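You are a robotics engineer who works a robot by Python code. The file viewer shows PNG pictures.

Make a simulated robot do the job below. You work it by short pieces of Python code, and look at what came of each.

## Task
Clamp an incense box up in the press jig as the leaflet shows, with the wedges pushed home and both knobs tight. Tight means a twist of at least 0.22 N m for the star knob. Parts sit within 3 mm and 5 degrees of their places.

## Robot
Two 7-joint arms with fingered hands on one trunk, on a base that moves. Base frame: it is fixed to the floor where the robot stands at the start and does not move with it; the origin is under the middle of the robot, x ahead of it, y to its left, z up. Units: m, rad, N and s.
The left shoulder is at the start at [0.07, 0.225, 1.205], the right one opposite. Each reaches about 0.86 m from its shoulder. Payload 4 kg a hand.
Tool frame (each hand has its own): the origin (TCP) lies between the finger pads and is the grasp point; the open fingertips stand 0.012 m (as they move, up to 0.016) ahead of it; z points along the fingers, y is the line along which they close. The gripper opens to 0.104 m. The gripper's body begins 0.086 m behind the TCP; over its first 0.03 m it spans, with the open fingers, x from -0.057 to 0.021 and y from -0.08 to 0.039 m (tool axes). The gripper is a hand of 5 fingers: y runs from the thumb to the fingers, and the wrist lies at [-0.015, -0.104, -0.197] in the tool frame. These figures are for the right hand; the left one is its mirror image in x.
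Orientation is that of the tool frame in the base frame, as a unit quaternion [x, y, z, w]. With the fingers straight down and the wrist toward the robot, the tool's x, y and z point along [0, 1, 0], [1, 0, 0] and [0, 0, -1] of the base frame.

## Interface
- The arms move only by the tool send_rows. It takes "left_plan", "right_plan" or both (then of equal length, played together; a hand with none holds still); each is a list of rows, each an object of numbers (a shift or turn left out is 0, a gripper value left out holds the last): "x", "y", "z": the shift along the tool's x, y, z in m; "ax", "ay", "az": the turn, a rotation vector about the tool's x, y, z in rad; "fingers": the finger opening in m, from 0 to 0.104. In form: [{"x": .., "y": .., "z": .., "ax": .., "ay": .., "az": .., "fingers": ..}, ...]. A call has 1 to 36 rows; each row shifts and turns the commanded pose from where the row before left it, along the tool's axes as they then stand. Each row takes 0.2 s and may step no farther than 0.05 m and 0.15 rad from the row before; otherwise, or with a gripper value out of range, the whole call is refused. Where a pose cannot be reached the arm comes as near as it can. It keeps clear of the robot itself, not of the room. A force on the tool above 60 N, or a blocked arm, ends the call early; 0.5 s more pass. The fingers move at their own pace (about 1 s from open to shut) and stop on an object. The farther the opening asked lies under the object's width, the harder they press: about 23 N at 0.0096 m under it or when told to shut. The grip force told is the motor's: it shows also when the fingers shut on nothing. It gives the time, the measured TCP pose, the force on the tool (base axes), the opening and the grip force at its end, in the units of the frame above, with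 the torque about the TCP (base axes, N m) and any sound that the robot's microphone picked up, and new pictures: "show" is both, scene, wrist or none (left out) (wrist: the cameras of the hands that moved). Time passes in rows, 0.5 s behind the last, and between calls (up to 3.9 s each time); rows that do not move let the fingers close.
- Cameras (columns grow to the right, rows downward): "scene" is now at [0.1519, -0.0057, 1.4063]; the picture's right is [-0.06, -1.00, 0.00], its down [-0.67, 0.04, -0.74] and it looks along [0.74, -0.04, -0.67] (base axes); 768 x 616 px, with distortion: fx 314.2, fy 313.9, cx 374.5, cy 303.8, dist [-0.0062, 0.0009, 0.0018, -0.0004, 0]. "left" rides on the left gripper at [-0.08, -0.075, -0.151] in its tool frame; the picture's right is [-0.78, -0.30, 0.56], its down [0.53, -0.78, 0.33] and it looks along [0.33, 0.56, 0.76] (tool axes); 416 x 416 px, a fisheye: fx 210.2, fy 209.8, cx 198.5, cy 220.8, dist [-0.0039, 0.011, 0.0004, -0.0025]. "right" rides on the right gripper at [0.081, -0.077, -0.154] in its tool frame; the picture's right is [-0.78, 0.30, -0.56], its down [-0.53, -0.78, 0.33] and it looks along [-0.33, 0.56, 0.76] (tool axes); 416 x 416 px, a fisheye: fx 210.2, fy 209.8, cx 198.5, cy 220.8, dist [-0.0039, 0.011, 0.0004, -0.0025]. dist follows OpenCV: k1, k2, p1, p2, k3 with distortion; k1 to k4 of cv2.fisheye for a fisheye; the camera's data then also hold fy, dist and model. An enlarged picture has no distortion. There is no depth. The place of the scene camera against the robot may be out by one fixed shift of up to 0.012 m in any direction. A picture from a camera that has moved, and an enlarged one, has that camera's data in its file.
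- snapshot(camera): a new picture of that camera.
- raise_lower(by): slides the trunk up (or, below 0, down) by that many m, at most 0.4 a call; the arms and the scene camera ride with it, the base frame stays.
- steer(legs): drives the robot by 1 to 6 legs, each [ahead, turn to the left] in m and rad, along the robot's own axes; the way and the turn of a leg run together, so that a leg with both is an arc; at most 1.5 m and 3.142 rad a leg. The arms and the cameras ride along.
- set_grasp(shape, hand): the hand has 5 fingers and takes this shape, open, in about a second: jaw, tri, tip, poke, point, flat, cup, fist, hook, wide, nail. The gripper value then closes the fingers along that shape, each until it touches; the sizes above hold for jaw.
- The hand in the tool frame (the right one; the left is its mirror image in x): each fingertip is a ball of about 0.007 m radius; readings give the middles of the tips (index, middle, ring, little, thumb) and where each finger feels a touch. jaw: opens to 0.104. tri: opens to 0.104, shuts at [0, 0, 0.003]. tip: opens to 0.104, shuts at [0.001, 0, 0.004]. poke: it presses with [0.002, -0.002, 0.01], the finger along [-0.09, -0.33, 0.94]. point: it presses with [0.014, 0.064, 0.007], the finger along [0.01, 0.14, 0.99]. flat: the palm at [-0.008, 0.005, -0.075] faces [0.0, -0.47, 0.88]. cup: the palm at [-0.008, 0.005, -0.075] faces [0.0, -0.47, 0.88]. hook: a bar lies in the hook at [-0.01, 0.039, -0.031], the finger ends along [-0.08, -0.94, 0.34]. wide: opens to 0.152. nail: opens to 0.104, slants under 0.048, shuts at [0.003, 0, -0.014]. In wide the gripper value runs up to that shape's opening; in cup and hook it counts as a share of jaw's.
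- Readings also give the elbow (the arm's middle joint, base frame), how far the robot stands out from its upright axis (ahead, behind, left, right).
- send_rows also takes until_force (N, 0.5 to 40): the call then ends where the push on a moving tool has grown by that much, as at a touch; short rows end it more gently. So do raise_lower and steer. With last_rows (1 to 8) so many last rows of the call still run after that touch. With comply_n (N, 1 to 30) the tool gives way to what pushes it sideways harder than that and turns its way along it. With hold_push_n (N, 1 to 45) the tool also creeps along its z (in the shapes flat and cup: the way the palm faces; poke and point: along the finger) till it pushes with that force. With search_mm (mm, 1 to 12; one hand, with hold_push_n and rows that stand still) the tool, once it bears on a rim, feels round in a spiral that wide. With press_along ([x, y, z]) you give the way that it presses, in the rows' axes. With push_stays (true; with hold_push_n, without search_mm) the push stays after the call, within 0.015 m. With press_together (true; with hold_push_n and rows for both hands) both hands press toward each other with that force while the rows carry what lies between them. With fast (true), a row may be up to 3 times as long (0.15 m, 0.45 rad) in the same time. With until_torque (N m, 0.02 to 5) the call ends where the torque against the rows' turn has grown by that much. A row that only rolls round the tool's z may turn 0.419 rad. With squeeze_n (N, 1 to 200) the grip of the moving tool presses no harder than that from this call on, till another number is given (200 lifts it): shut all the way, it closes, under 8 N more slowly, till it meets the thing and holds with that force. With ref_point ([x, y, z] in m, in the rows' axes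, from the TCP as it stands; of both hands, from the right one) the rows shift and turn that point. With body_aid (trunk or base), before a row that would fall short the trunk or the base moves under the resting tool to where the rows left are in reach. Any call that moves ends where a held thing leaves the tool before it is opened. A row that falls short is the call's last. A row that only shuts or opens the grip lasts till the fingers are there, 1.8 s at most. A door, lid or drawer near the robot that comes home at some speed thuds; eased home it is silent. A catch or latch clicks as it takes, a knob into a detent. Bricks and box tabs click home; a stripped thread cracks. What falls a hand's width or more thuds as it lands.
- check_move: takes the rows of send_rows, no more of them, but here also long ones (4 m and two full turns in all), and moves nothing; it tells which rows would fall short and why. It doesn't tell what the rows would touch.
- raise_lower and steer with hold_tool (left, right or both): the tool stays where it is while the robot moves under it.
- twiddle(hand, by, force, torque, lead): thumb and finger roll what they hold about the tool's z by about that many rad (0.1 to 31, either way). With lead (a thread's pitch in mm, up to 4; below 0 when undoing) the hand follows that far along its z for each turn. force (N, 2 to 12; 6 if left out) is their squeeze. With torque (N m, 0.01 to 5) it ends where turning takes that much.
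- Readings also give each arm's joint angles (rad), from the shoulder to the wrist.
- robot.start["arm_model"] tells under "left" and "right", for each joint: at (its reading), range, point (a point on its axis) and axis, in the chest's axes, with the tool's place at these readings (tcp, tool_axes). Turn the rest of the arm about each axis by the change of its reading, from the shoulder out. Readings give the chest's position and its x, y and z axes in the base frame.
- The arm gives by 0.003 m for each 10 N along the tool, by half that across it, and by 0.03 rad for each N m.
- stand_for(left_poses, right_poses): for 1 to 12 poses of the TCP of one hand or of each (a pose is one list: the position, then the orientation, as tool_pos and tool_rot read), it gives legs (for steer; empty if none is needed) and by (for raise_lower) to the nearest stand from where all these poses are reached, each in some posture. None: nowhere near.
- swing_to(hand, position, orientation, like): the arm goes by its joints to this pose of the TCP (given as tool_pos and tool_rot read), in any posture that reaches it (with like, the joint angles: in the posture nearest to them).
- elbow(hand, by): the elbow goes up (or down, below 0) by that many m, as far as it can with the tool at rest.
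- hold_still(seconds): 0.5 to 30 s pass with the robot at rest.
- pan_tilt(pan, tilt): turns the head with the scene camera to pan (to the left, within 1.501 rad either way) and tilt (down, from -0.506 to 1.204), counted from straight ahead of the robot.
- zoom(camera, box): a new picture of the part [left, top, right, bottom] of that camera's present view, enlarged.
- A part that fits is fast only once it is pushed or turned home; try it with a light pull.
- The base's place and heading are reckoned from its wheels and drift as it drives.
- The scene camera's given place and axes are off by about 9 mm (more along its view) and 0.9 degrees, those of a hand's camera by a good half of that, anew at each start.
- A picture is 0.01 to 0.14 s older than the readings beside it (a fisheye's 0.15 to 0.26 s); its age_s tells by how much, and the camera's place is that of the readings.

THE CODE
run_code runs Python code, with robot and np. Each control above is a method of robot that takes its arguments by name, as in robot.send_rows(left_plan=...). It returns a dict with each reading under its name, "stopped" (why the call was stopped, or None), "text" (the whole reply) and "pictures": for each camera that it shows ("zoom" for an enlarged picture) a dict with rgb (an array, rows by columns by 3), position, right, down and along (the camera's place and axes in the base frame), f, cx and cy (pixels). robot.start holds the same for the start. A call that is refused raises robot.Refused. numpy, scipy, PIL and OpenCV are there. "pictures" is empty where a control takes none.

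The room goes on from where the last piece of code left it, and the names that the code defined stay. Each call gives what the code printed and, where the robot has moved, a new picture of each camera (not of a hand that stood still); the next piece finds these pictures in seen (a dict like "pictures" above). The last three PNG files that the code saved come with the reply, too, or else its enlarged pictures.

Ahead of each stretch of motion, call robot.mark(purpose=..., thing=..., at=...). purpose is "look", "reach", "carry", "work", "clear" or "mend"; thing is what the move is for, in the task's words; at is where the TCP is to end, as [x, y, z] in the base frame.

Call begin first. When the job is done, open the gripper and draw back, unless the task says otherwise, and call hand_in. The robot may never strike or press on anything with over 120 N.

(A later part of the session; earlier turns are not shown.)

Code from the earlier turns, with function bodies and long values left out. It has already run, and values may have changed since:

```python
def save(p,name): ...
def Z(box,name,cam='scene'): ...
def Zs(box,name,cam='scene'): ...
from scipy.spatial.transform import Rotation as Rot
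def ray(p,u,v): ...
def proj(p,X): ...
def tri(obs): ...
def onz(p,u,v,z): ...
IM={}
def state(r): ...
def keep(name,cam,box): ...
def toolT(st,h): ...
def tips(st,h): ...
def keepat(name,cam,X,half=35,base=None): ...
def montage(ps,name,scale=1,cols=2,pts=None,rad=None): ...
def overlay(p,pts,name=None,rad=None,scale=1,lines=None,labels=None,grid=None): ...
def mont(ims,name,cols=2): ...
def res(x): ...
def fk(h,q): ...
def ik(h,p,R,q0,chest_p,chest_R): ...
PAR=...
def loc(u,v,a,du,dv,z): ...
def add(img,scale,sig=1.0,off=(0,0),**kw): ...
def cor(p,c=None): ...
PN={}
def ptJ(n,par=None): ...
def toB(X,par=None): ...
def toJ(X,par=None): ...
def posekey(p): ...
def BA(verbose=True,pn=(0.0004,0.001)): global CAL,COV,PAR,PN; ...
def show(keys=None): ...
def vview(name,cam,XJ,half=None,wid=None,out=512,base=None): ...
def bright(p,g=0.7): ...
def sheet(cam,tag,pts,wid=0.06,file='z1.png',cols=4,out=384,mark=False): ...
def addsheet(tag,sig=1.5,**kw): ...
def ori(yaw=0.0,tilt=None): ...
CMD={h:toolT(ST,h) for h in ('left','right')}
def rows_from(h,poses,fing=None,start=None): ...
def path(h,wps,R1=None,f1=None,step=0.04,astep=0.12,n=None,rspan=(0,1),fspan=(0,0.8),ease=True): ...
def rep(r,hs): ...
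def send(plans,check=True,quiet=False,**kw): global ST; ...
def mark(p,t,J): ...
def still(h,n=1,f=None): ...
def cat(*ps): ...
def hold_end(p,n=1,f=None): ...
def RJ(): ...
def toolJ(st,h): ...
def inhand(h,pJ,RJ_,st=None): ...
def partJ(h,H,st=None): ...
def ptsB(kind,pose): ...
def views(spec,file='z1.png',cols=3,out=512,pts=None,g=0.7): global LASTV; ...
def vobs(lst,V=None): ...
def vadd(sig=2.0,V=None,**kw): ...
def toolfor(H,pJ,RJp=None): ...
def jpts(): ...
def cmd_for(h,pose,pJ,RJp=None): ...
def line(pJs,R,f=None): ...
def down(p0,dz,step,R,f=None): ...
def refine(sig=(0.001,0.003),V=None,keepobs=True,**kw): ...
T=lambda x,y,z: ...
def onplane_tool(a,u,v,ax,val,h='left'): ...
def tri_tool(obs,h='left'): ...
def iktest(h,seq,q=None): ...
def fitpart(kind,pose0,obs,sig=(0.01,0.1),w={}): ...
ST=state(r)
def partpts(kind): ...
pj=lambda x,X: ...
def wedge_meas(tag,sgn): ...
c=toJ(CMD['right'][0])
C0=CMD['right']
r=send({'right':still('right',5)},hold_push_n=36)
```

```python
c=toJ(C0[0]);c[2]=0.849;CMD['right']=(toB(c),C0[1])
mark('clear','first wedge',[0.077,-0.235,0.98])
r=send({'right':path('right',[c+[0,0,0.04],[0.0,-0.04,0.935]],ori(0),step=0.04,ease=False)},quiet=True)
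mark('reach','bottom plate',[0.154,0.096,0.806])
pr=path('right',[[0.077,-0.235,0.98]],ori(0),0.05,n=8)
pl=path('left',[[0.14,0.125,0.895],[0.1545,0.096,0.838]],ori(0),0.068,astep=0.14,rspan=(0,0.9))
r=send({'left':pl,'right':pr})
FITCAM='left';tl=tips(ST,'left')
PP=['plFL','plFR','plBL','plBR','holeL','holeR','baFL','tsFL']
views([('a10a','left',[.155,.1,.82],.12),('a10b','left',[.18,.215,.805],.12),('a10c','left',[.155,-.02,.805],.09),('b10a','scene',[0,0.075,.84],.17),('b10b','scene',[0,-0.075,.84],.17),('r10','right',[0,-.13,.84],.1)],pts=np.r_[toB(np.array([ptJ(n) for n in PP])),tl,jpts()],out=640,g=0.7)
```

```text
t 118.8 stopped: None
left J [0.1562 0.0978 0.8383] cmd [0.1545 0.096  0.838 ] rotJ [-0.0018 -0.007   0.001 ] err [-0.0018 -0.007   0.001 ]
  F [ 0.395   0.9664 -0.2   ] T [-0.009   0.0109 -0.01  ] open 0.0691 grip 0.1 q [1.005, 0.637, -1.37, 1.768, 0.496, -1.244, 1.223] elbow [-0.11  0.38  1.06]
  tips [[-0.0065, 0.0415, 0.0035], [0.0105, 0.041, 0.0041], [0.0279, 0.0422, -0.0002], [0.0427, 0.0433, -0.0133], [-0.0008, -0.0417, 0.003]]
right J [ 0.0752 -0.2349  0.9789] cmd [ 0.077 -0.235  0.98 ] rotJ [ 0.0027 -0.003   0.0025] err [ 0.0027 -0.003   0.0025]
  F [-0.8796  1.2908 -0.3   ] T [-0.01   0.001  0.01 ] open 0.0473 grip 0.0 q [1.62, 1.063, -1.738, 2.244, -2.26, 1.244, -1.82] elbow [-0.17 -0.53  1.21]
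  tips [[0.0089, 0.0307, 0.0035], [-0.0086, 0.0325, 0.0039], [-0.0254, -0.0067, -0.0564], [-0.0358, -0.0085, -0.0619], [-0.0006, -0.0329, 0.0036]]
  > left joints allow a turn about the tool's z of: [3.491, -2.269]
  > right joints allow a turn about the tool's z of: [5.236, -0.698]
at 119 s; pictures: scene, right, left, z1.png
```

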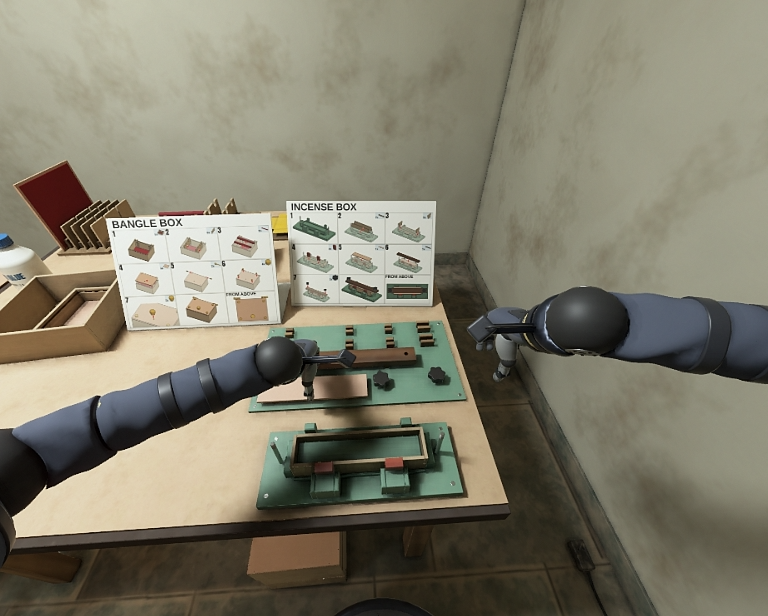

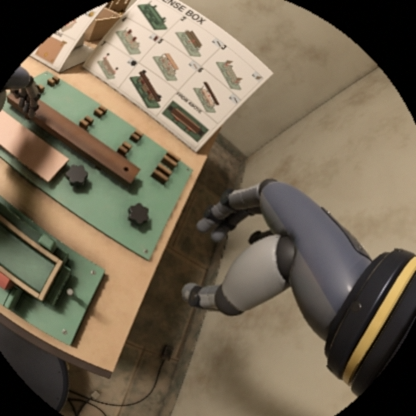

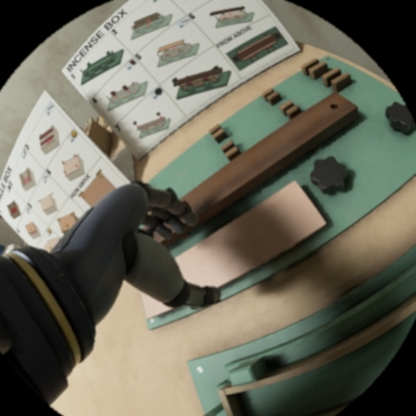

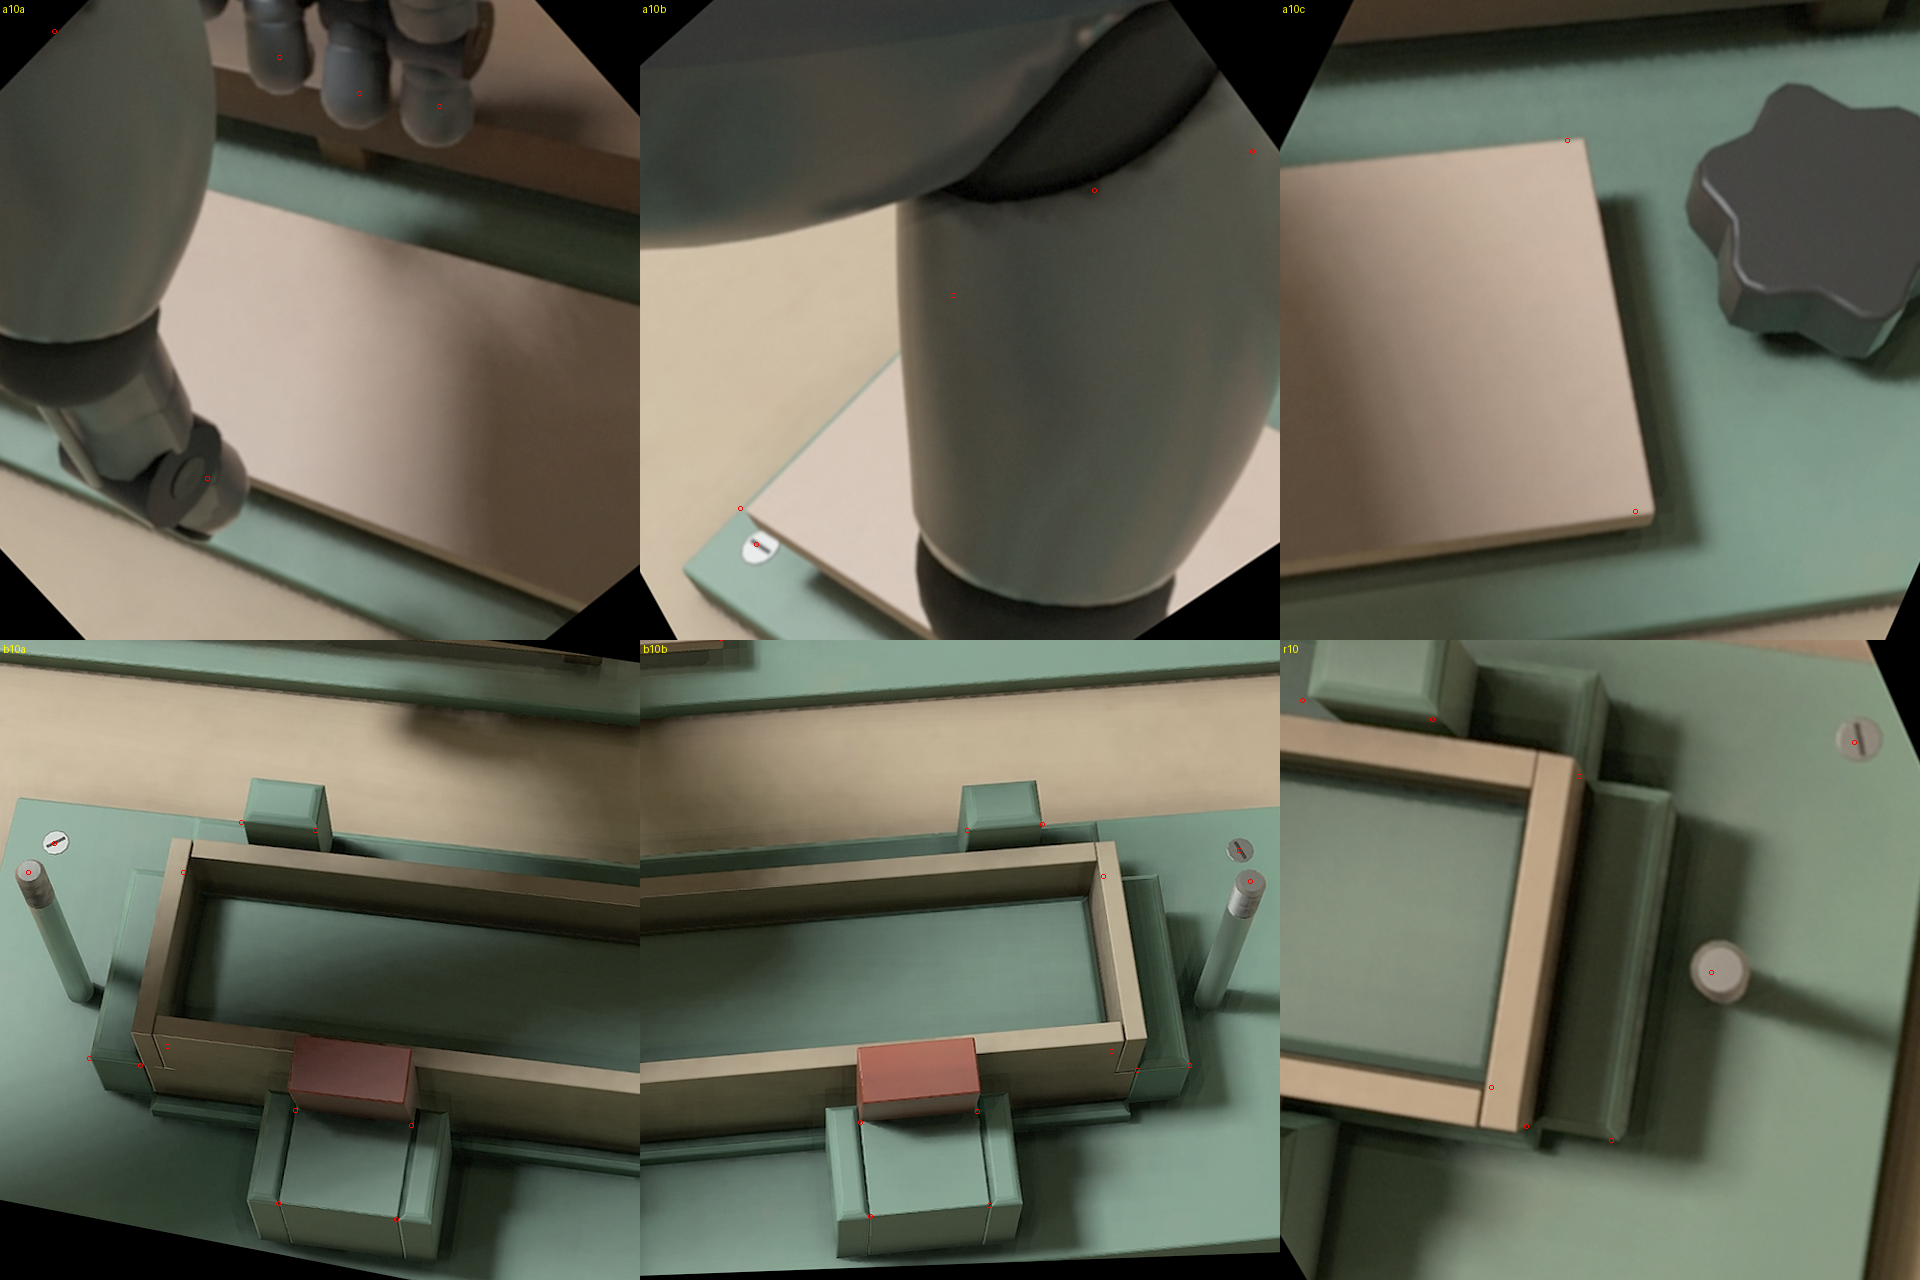

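```python
refine(plFL=(745,511),tsFL=(760,547),tFL=(683,569),plBR=(1584,138),plFR=(1654,511),scBL=(56,842),rodL=(29,871),rodR=(1250,881),scBR=(1240,850),wFoL=(279,1203),wFiR=(871,1216),rodR_=(1721,970),scBR_=(1859,738),poR=(1440,716),piR=(1309,698))
zt_=PAR['zb']+PAR['sh']
print('box corners',[toJ(onz(cor(IM[a]),u,v,zt_)) for a,u,v in (('b10a',131,390),('b10a',171,199),('b10b',507,398),('b10b',475,201),('r10',239,492),('r10',297,118))])
def actual(h,img):
    n=PN[IM[img]['pk']];p,R=toolT(IM[img]['st'],h);c0=cor({k:v for k,v in IM[img].items() if k!='pk'})['position']
    Rn=Rot.from_rotvec(n[3:]).as_matrix();return toJ(c0+n[:3]+Rn@(p-c0))
act=actual('left','a10a');print('actual',act,'cmd',toJ(CMD['left'][0]))
off=0.5*(act+toolJ(ST,'left')[0])-toJ(CMD['left'][0]);print(off)
tgt=np.array([0.1545,0.096,0.806])-off
r=send({'left':path('left',[tgt],None,0.066,step=0.012)},until_force=6)
if not r['stopped']:
    r=send({'left':still('left',1,0.0)},squeeze_n=8)
    H=inhand('left',np.array([PAR['plu'],PAR['plv'],PAR['plz']-PAR['plt']]),np.eye(3));print(H)
```

```text
cam scene [-0.0001 -0.0001  0.0001 -0.0002  0.0002  0.0011] res [-0.7  0.3  0.5  0.4  0.4  0.2  0.2 -0.1  0.  -0.5 -0.5 -0.2]
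cam left [ 0.0003  0.0017 -0.0011  0.0017  0.0002  0.0016] res [ 0.1  0.1  1.   0.3 -0.8 -0.2 -0.3  0.1 -0.5 -0.1]
cam right [-0.0003  0.0009  0.0002 -0.      0.0018 -0.0015] res [-0.8 -0.6  1.   0.7 -0.5  0.3  0.1 -0.3]
box corners [array([-0.0283,  0.1204,  0.8437]), array([0.0285, 0.1206, 0.8437]), array([-0.0286, -0.1208,  0.8437]), array([ 0.0294, -0.1206,  0.8437]), array([-0.029 , -0.1212,  0.8437]), array([ 0.0296, -0.1209,  0.8437])]
actual [0.1565 0.0999 0.8374] cmd [0.1545 0.096  0.838 ]
[ 0.0018  0.0029 -0.0002]
t 120.8 stopped: stopped in row 4 (left hand): the force on the tool changed by as much as was asked; the commanded pose now lies on the row's line, as far along as the tool got
left J [0.1537 0.0936 0.8154] cmd [0.1537 0.0936 0.8154] rotJ [-0.0022 -0.0155 -0.0004] err [ 0. -0.  0.]
  F [-0.9664  0.395   1.2   ] T [-0.0058 -0.0597 -0.02  ] open 0.0665 grip 0.0 q [0.958, 0.618, -1.379, 1.735, 0.431, -1.208, 1.243] elbow [-0.11  0.37  1.05]
  tips [[-0.0059, 0.0401, 0.0036], [0.0115, 0.0408, 0.0045], [0.0279, 0.0409, 0.0004], [0.0421, 0.0388, -0.0128], [0.0, -0.0409, 0.0035]]
  > left_touch: [-, [0.0111, 0.0557, -0.0026], -, -, -]
  > left joints allow a turn about the tool's z of: [3.316, -2.269]
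  > stopped in row 4 (left hand): the force on the tool changed by as much as was asked; the commanded pose now lies on the row's line, as far along as the tool got
at 121 s; pictures: scene, left
```

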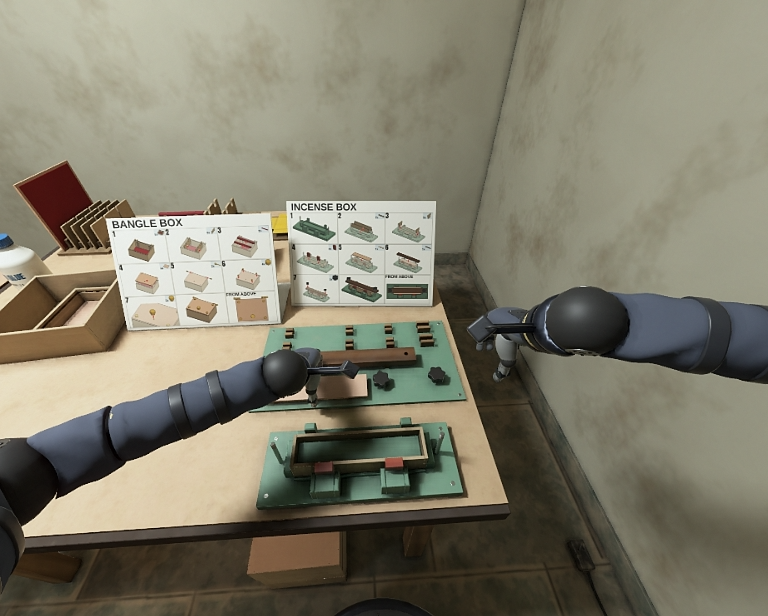

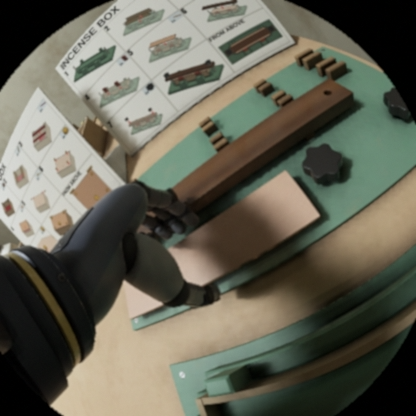

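```python
views([('a11a','left',[.19,.1,.81],.08),('b11a','scene',[.2,-.08,.81],.16),('a11c','left',[.19,-.02,.805],.11)],pts=np.r_[toB(np.array([ptJ(n) for n in PP+['baFR','baBR']])),tips(ST,'left')],out=640,g=0.6)
c=toJ(CMD['left'][0])
r=send({'left':line([c+[-0.003,0,0],c+[-0.0036,0,-0.003],c+[-0.0046,0,-0.0065],[c[0]-0.005,c[1],0.8058]],ori(0,[0,-0.005,0]))},until_force=5)
```

```text
t 121.9 stopped: None
left J [0.148  0.0952 0.8038] cmd [0.1487 0.0936 0.8058] rotJ [0.0003 0.0056 0.001 ] err [0.0003 0.0106 0.001 ]
  F [ 0.3981 -0.0386  0.5   ] T [-0.0299  0.0029  0.    ] open 0.0666 grip 0.0 q [0.942, 0.611, -1.382, 1.723, 0.436, -1.206, 1.239] elbow [-0.11  0.37  1.05]
  tips [[-0.0059, 0.0401, 0.0036], [0.0115, 0.0408, 0.0045], [0.0279, 0.0409, 0.0004], [0.0421, 0.0388, -0.0128], [0.0, -0.0409, 0.0035]]
  > left joints allow a turn about the tool's z of: [3.316, -2.443]
at 122 s; pictures: scene, left, z1.png
```

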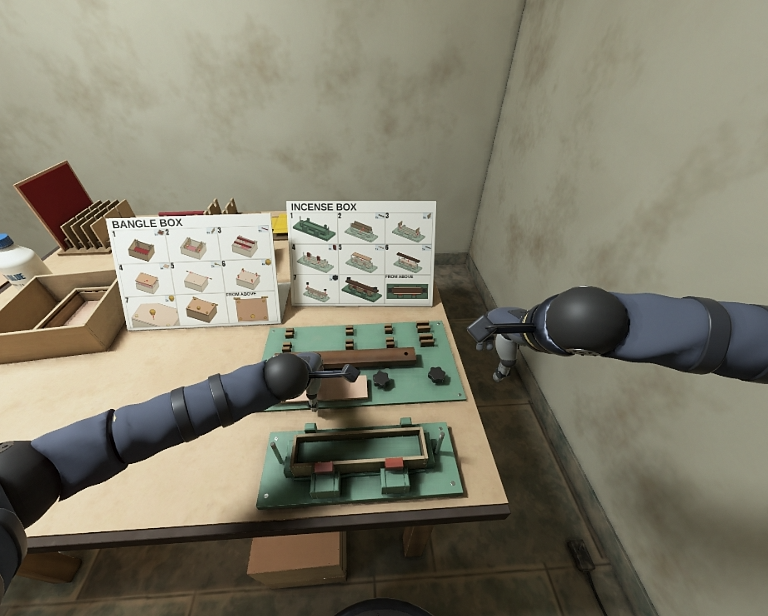

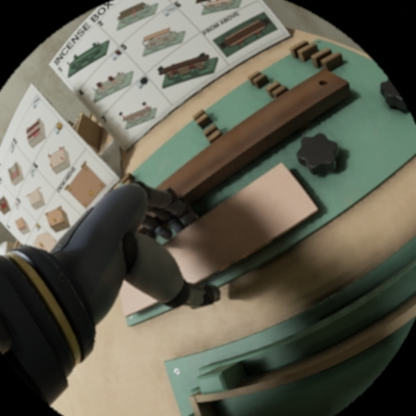

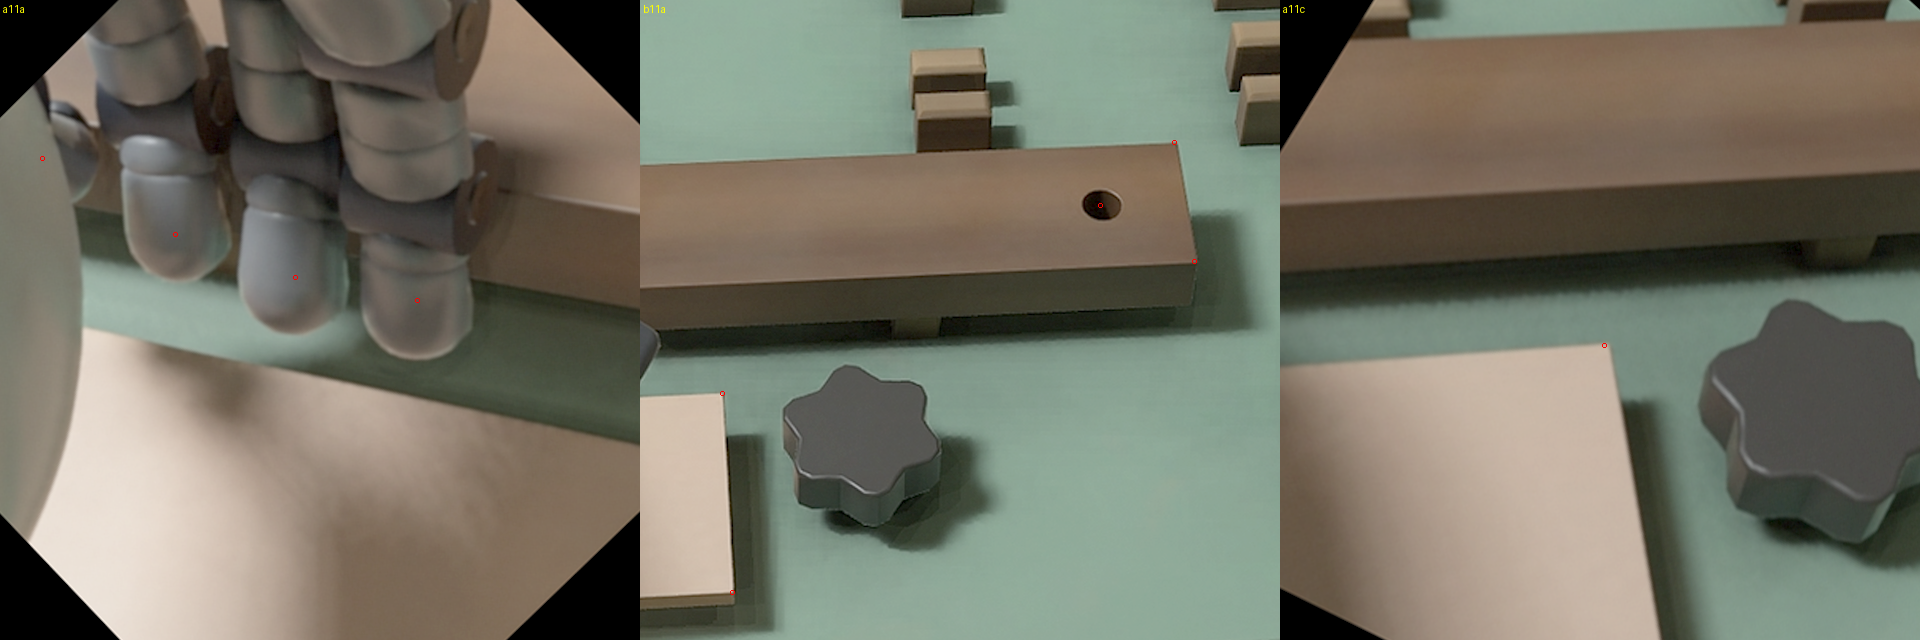

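```python
c=toJ(CMD['left'][0])
r=send({'left':cat(line([c+[0.001,0,0.0022]],CMD['left'][1]),line([c+[0.001,0,0.0022]],CMD['left'][1],0.0))},squeeze_n=8)
p_=toolJ(ST,'left')[0];pose=(np.array([p_[0],PAR['plu']*0+PAR['plv'],PAR['plz']-PAR['plt']]),np.eye(3))
views([('a12a','left',[.15,.1,.803],.11),('a12b','left',[.13,.215,.805],.08),('a12c','left',[.15,-.02,.805],.09),('b12c','scene',[.15,-.02,.805],.1),('b12b','scene',[.14,.22,.805],.1),('r12','right',[.15,-.02,.805],.1)],pts=np.r_[ptsB('plate',pose),toB(np.array([ptJ(n) for n in ('tsFL','k1')]))],out=640,g=0.7)
```

```text
t 123.4 stopped: None
left J [0.1507 0.0945 0.8072] cmd [0.1497 0.0936 0.808 ] rotJ [0.0001 0.0028 0.001 ] err [0.0001 0.0078 0.001 ]
  F [ 0.3885 -0.1381  0.5   ] T [-0.001 -0.01   0.   ] open 0.0531 grip 8.1 q [0.948, 0.613, -1.381, 1.723, 0.442, -1.206, 1.236] elbow [-0.11  0.38  1.05]
  tips [[-0.0066, 0.0325, 0.0032], [0.0108, 0.0343, 0.0044], [0.0277, 0.0335, -0.0005], [0.0432, 0.0304, -0.0122], [-0.0008, -0.0354, 0.003]]
  > left_touch: [[-0.0061, 0.0278, 0.0039], [0.0105, 0.0275, 0.004], [0.0281, 0.0278, 0.0009], -, [0.0001, -0.0295, 0.0023]]
  > left joints allow a turn about the tool's z of: [3.316, -2.443]
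at 123 s; pictures: scene, left, z1.png
```

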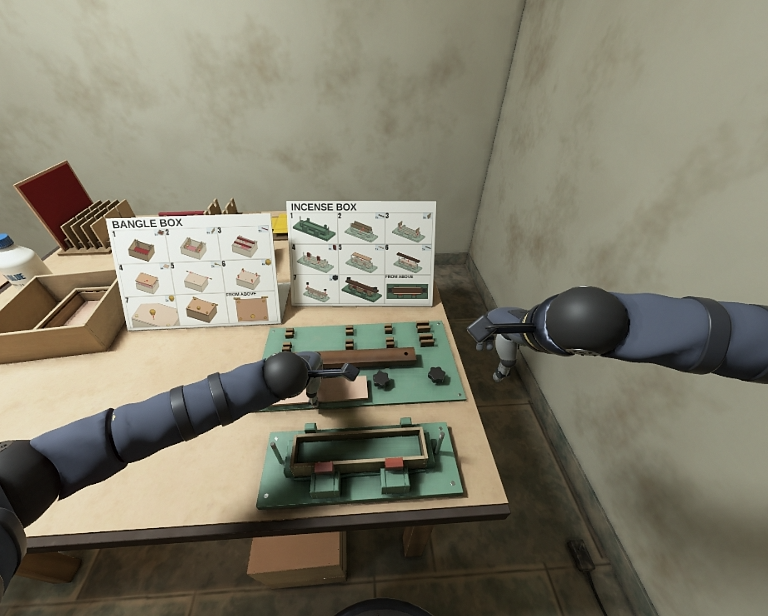

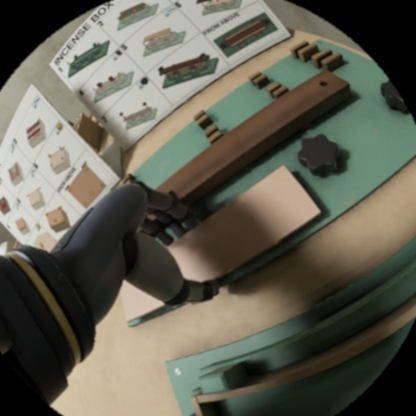

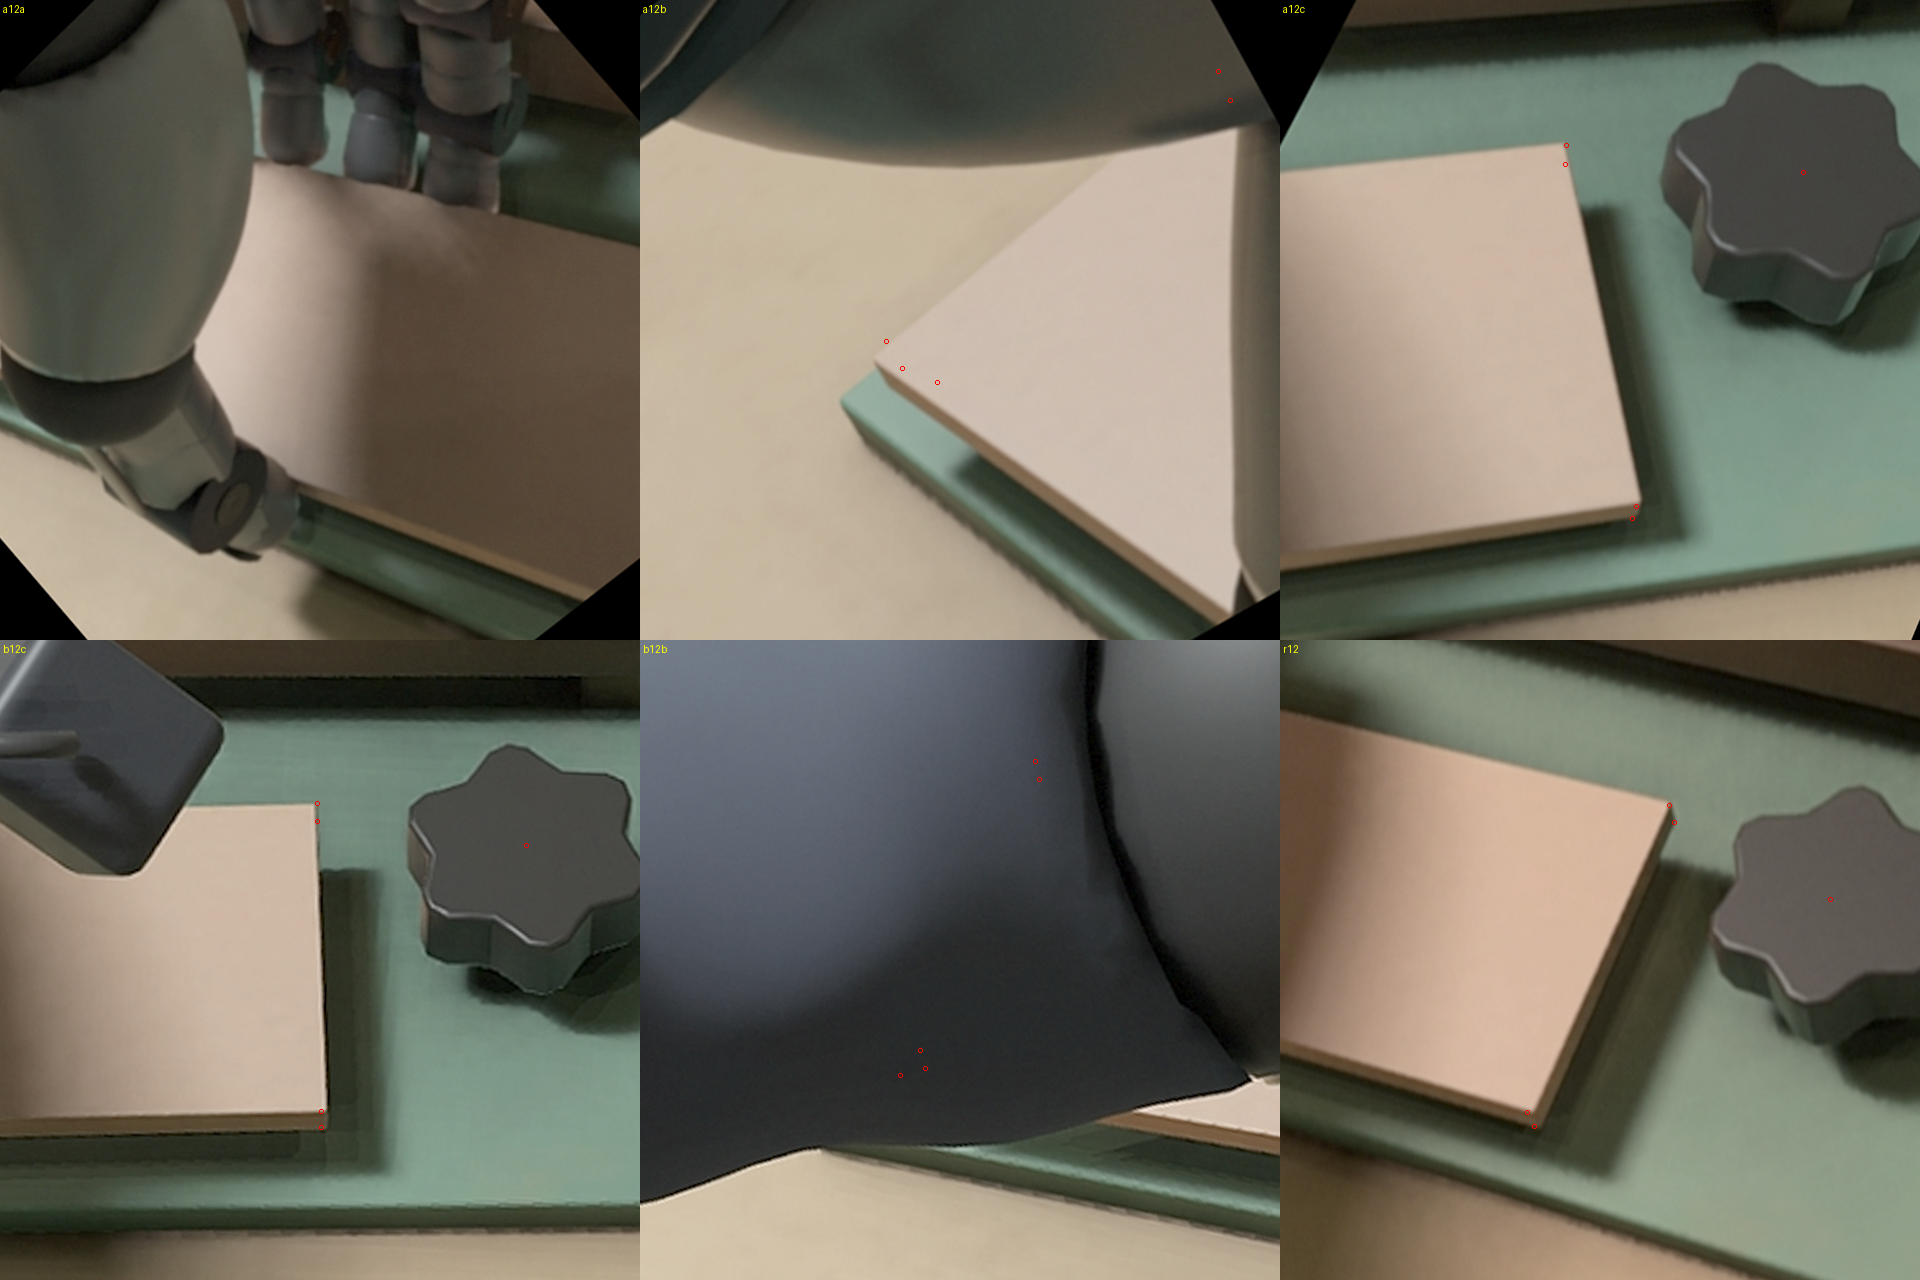

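```python
o=vobs([('FL',874,360),('bL',888,386),('BR',1566,143),('FR',1641,500),('bR',1637,516),('BR',314,804),('FR',326,1111),('BR',1667,804),('FR',1533,1112)])
pose=fitpart('plate',pose,o,sig=(0.005,0.02));H=inhand('left',*pose);print(H)
mark('carry','bottom plate',[0.001,-0.005,0.851])
c=toJ(CMD['left'][0]);tp,tR=toolfor(H,[0.001,0,0.865]);print(tp)
r=send({'left':path('left',[c+[-0.001,0,0.02],[0.125,0.06,0.875],[0.06,0.005,0.897],[tp[0]+0.006,tp[1],0.89],tp],tR,step=0.03)})
pose=partJ('left',H);print(pose[0])
views([('a13b','left',[-.02,.13,.85],.11),('a13c','left',[0,-.125,.86],.12),('r13','right',[0,-.125,.86],.11),('a13d','left',[-.045,-.06,.85],.09),('a13e','left',[-.045,.06,.85],.09),('b13','scene',[-.01,-.125,.86],.13)],pts=np.r_[ptsB('plate',pose),jpts()],out=640,g=0.7)
```

```text
part [0.1494 0.0999 0.8004] rot [-0.0021  0.0012  0.0136] shift [-0.0013 -0.0003 -0.0002 -0.0021  0.0012  0.0136] sd [0.0002 0.0001 0.0003 0.0035 0.0097 0.0017]
 res [-0.4 -0.1  0.3  0.2 -0.2  0.4 -0.2  1.1 -0.2 -0.3  0.9 -0.8 -0.1 -0.7  0.9 -0.2 -0.2 -0.3]
(array([ 0.0053, -0.0012,  0.0068]), array([[ 0.0126,  0.9999,  0.0022],
       [ 0.9999, -0.0126, -0.0017],
       [-0.0016,  0.0022, -1.    ]]))
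[ 0.0022 -0.0054  0.8718]
t 126.3 stopped: None
left J [ 0.0011 -0.0051  0.8719] cmd [ 0.0022 -0.0054  0.8718] rotJ [ 0.0046  0.0069 -0.016 ] err [ 0.0024  0.0052 -0.0033]
  F [-0.7257 -0.2311 -1.2   ] T [ 0.0289 -0.0128  0.02  ] open 0.0522 grip 7.5 q [0.951, 0.429, -1.473, 2.162, 0.358, -1.749, 1.529] elbow [-0.09  0.32  1.03]
  tips [[-0.006, 0.0322, 0.004], [0.011, 0.0333, 0.0032], [0.0269, 0.0319, 0.0006], [0.0432, 0.0304, -0.0122], [0.0013, -0.036, 0.003]]
  > left_touch: [[-0.0059, 0.028, 0.0033], [0.011, 0.0276, 0.0039], [0.0265, 0.0278, 0.0044], -, [0.0008, -0.029, 0.0037]]
  > left joints allow a turn about the tool's z of: [4.538, -0.349]
[-0.0001  0.0003  0.8651]
at 126 s; pictures: scene, left, z1.png
```

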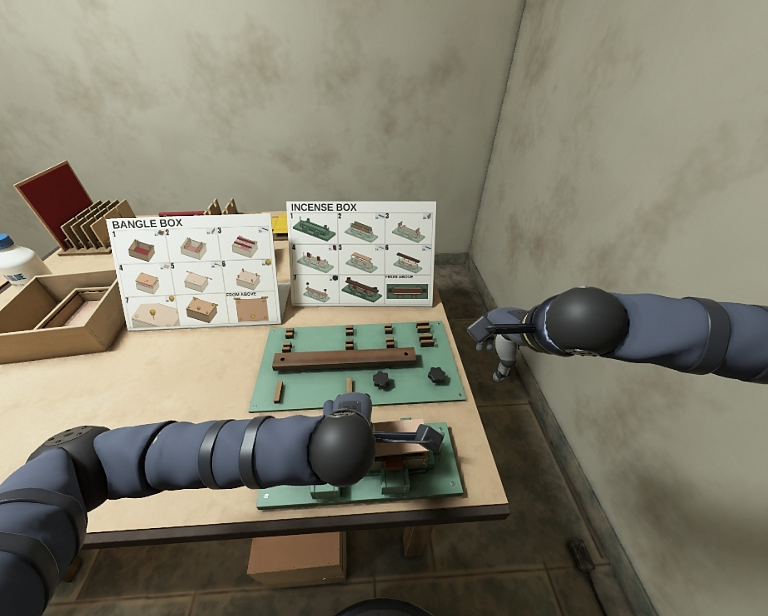

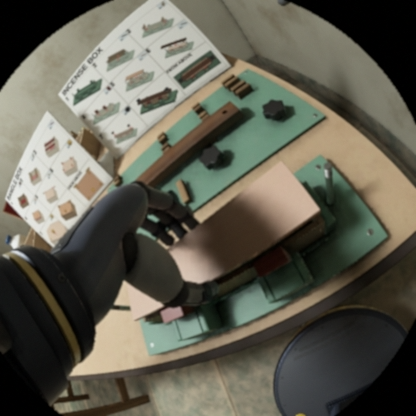

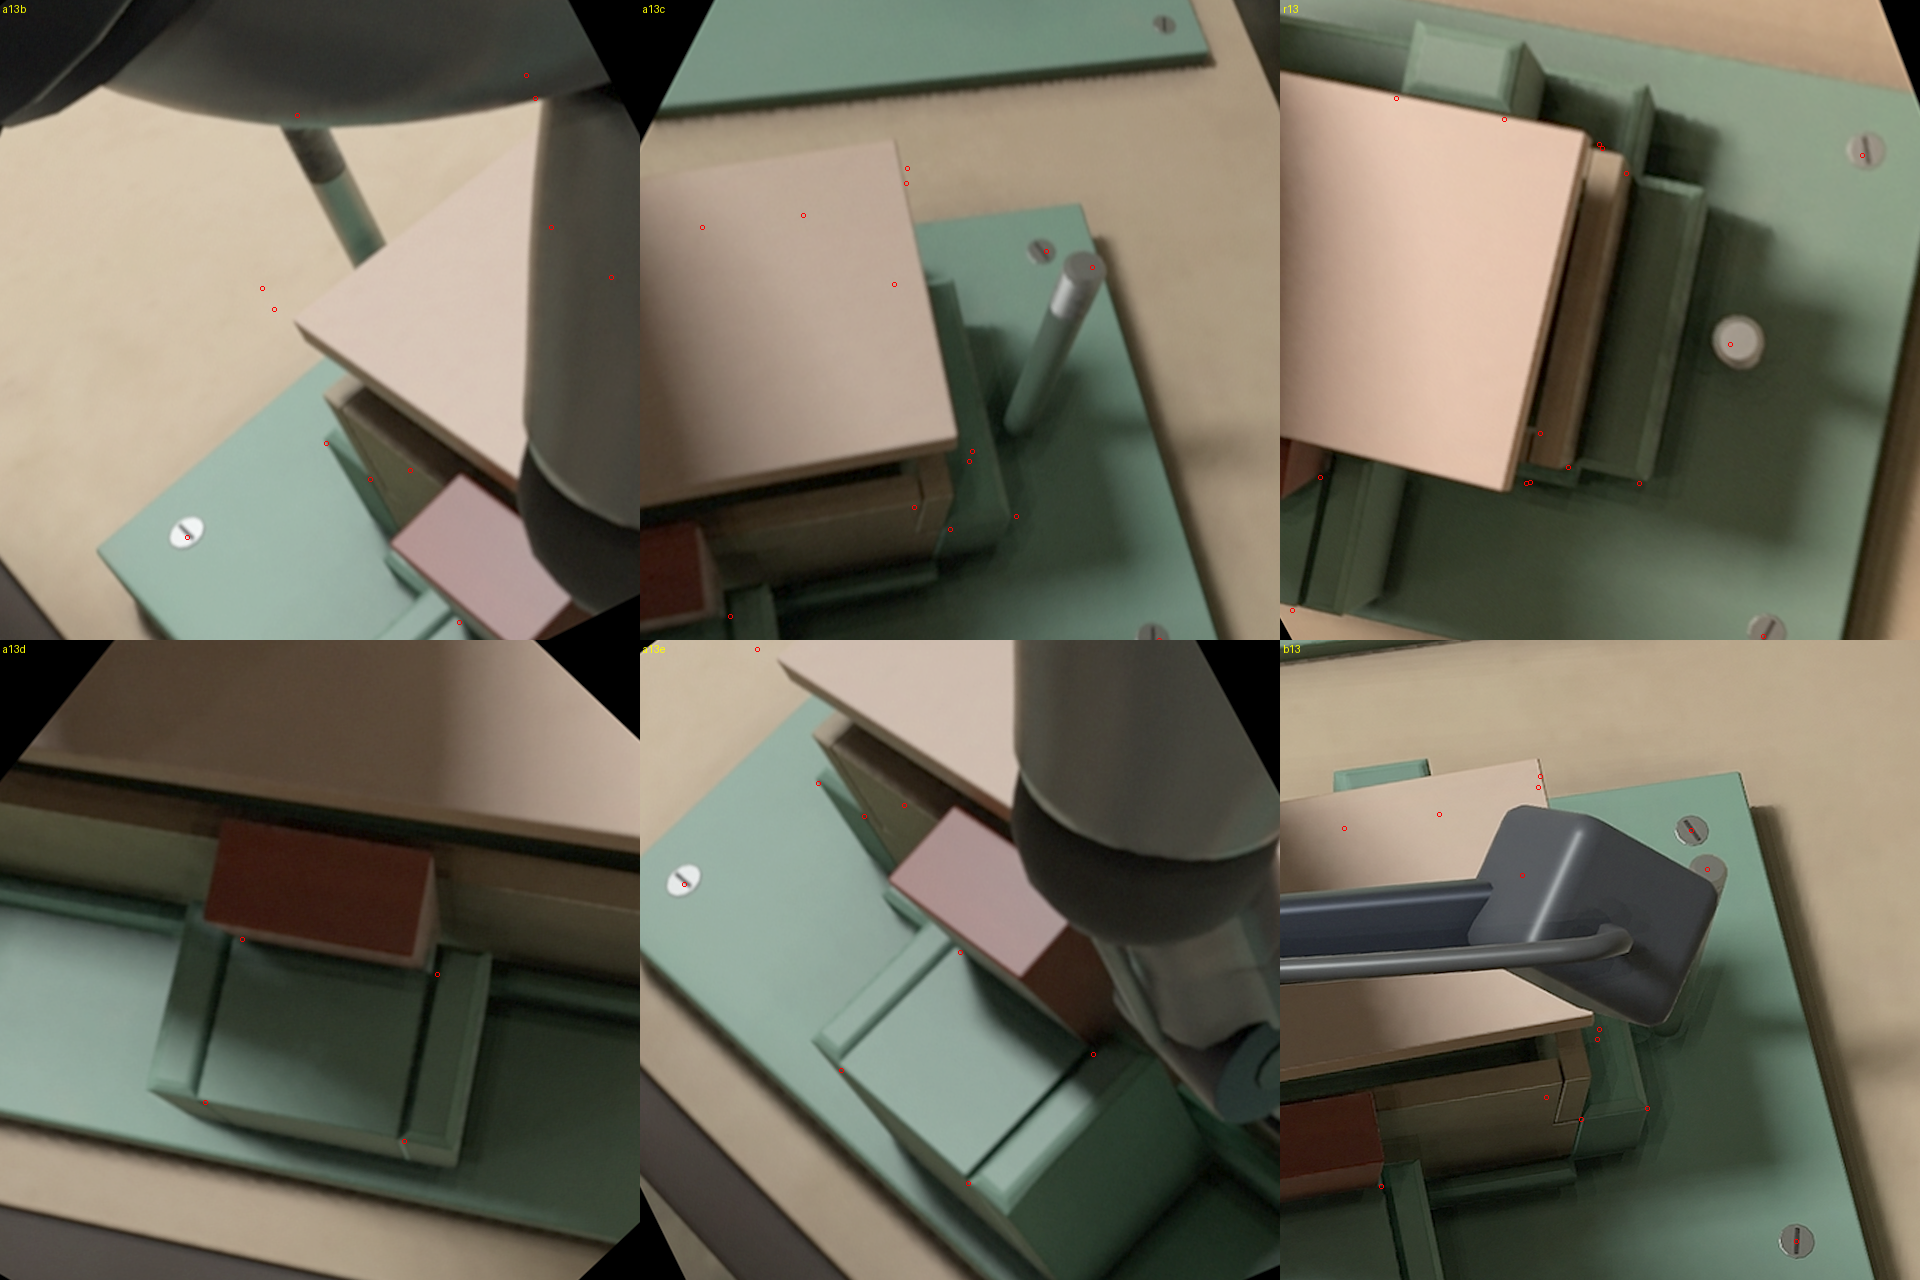

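```python
refine(scFL=(186,532),bFL=(97,551),scBR=(1042,251),rodR=(1084,266),bBR=(1080,204),wFiR=(197,1099),wFoR=(399,1138),wFoL=(840,1066),wFiL=(968,1179),scBR_=(1866,151),rodR_=(1739,340),scFR=(1767,632),poR=(1510,114),scFR_=(1797,1241),scBR__=(1692,830),wRoR=(1382,1186))
o=vobs([('FL',294,322),('bL',305,341),('BR',894,141),('FR',957,435),('bR',955,449),('BR',1584,131),('FR',1504,490),('BR',1537,760),('FR',1593,1011),('bR',1592,1024)])
pose=fitpart('plate',pose,o,sig=(0.005,0.05));H=inhand('left',*pose);print(H)
L=partpts('plate');print({k:(pose[0]+pose[1]@L[k]).round(4) for k in L})
```

```text
cam scene [ 0.     -0.     -0.0001  0.      0.0002  0.0002] res [-0.  -0.1 -0.1  0.1  0.1 -0. ]
cam left [-0.0002 -0.0012  0.0004 -0.0001  0.0004 -0.0001] res [ 0.7  1.2 -0.8 -1.  -0.1  0.5  0.7  0.5 -0.1 -0.6  1.4 -0.5 -0.6 -0.3  0.1  0.  -0.9 -0.4]
cam right [-0.0008  0.0008 -0.     -0.0005  0.0009  0.0006] res [ 0.8 -0.1 -1.2 -0.1  0.3 -0.2 -0.2  0.6]
part [0.0003 0.0018 0.8648] rot [-0.0927  0.0221 -0.0185] shift [ 0.0004  0.0015 -0.0003 -0.0951  0.0171 -0.0149] sd [0.0002 0.0001 0.0003 0.0037 0.0123 0.0018]
 res [-0.4 -0.6  0.3  0.6  0.3  0.3 -0.4  0.7  0.5 -0.9  0.3  0.9 -0.5 -1.  -0.1 -1.1 -0.3  0.9  0.1 -0.1]
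(array([ 0.0068, -0.0009,  0.0071]), array([[-0.0036,  0.9953,  0.0972],
       [ 0.9999,  0.0022,  0.0146],
       [ 0.0143,  0.0972, -0.9952]]))
{'FL': array([-0.0264,  0.1224,  0.8591]), 'BL': array([0.0313, 0.1213, 0.8579]), 'bL': array([-0.0265,  0.122 ,  0.8543]), 'cL': array([0.0312, 0.1208, 0.853 ]), 'FR': array([-0.0306, -0.1168,  0.8814]), 'BR': array([ 0.0272, -0.118 ,  0.8802]), 'bR': array([-0.0307, -0.1173,  0.8766]), 'cR': array([ 0.027 , -0.1184,  0.8753])}
at 126 s; pictures: none, as the robot has not moved
```

```python
tp,tR=cmd_for('left',pose,[0.0012,0,0.861])
r=send({'left':path('left',[tp],tR,step=0.008,astep=0.035)})
pose=partJ('left',H);print(pose[0],Rot.from_matrix(pose[1]).as_rotvec())
views([('a14b','left',[-.03,.12,.85],.13),('a14c','left',[0,-.125,.86],.12),('r14','right',[0,-.125,.86],.11),('a14d','left',[-.045,-.06,.85],.09),('b14','scene',[-.01,-.125,.86],.13),('b14b','scene',[-.01,.125,.86],.13)],pts=np.r_[ptsB('plate',pose),jpts()],out=640,g=0.7)
```

```text
t 127.6 stopped: None
left J [ 0.0043 -0.0049  0.8665] cmd [ 0.0031 -0.0077  0.8673] rotJ [ 0.1017 -0.0077  0.0054] err [0.0066 0.0121 0.0001]
  F [-0.7384  0.6744 -0.4   ] T [-0.009   0.0109 -0.03  ] open 0.0525 grip 8.4 q [0.965, 0.354, -1.51, 2.11, 0.337, -1.848, 1.524] elbow [-0.08  0.3   1.03]
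  tips [[-0.0059, 0.0329, 0.0041], [0.011, 0.0333, 0.0032], [0.0269, 0.0319, 0.0006], [0.0432, 0.0304, -0.0122], [-0.0006, -0.036, 0.003]]
  > left_touch: [[-0.0068, 0.0281, 0.0031], [0.0112, 0.0279, 0.0042], [0.0269, 0.0287, 0.0035], -, [0.0002, -0.0296, 0.0028]]
  > left joints allow a turn about the tool's z of: [4.538, -1.222]
[0.0035 0.0026 0.8601] [0.0042 0.0066 0.0029]
at 128 s; pictures: scene, left, z1.png
```

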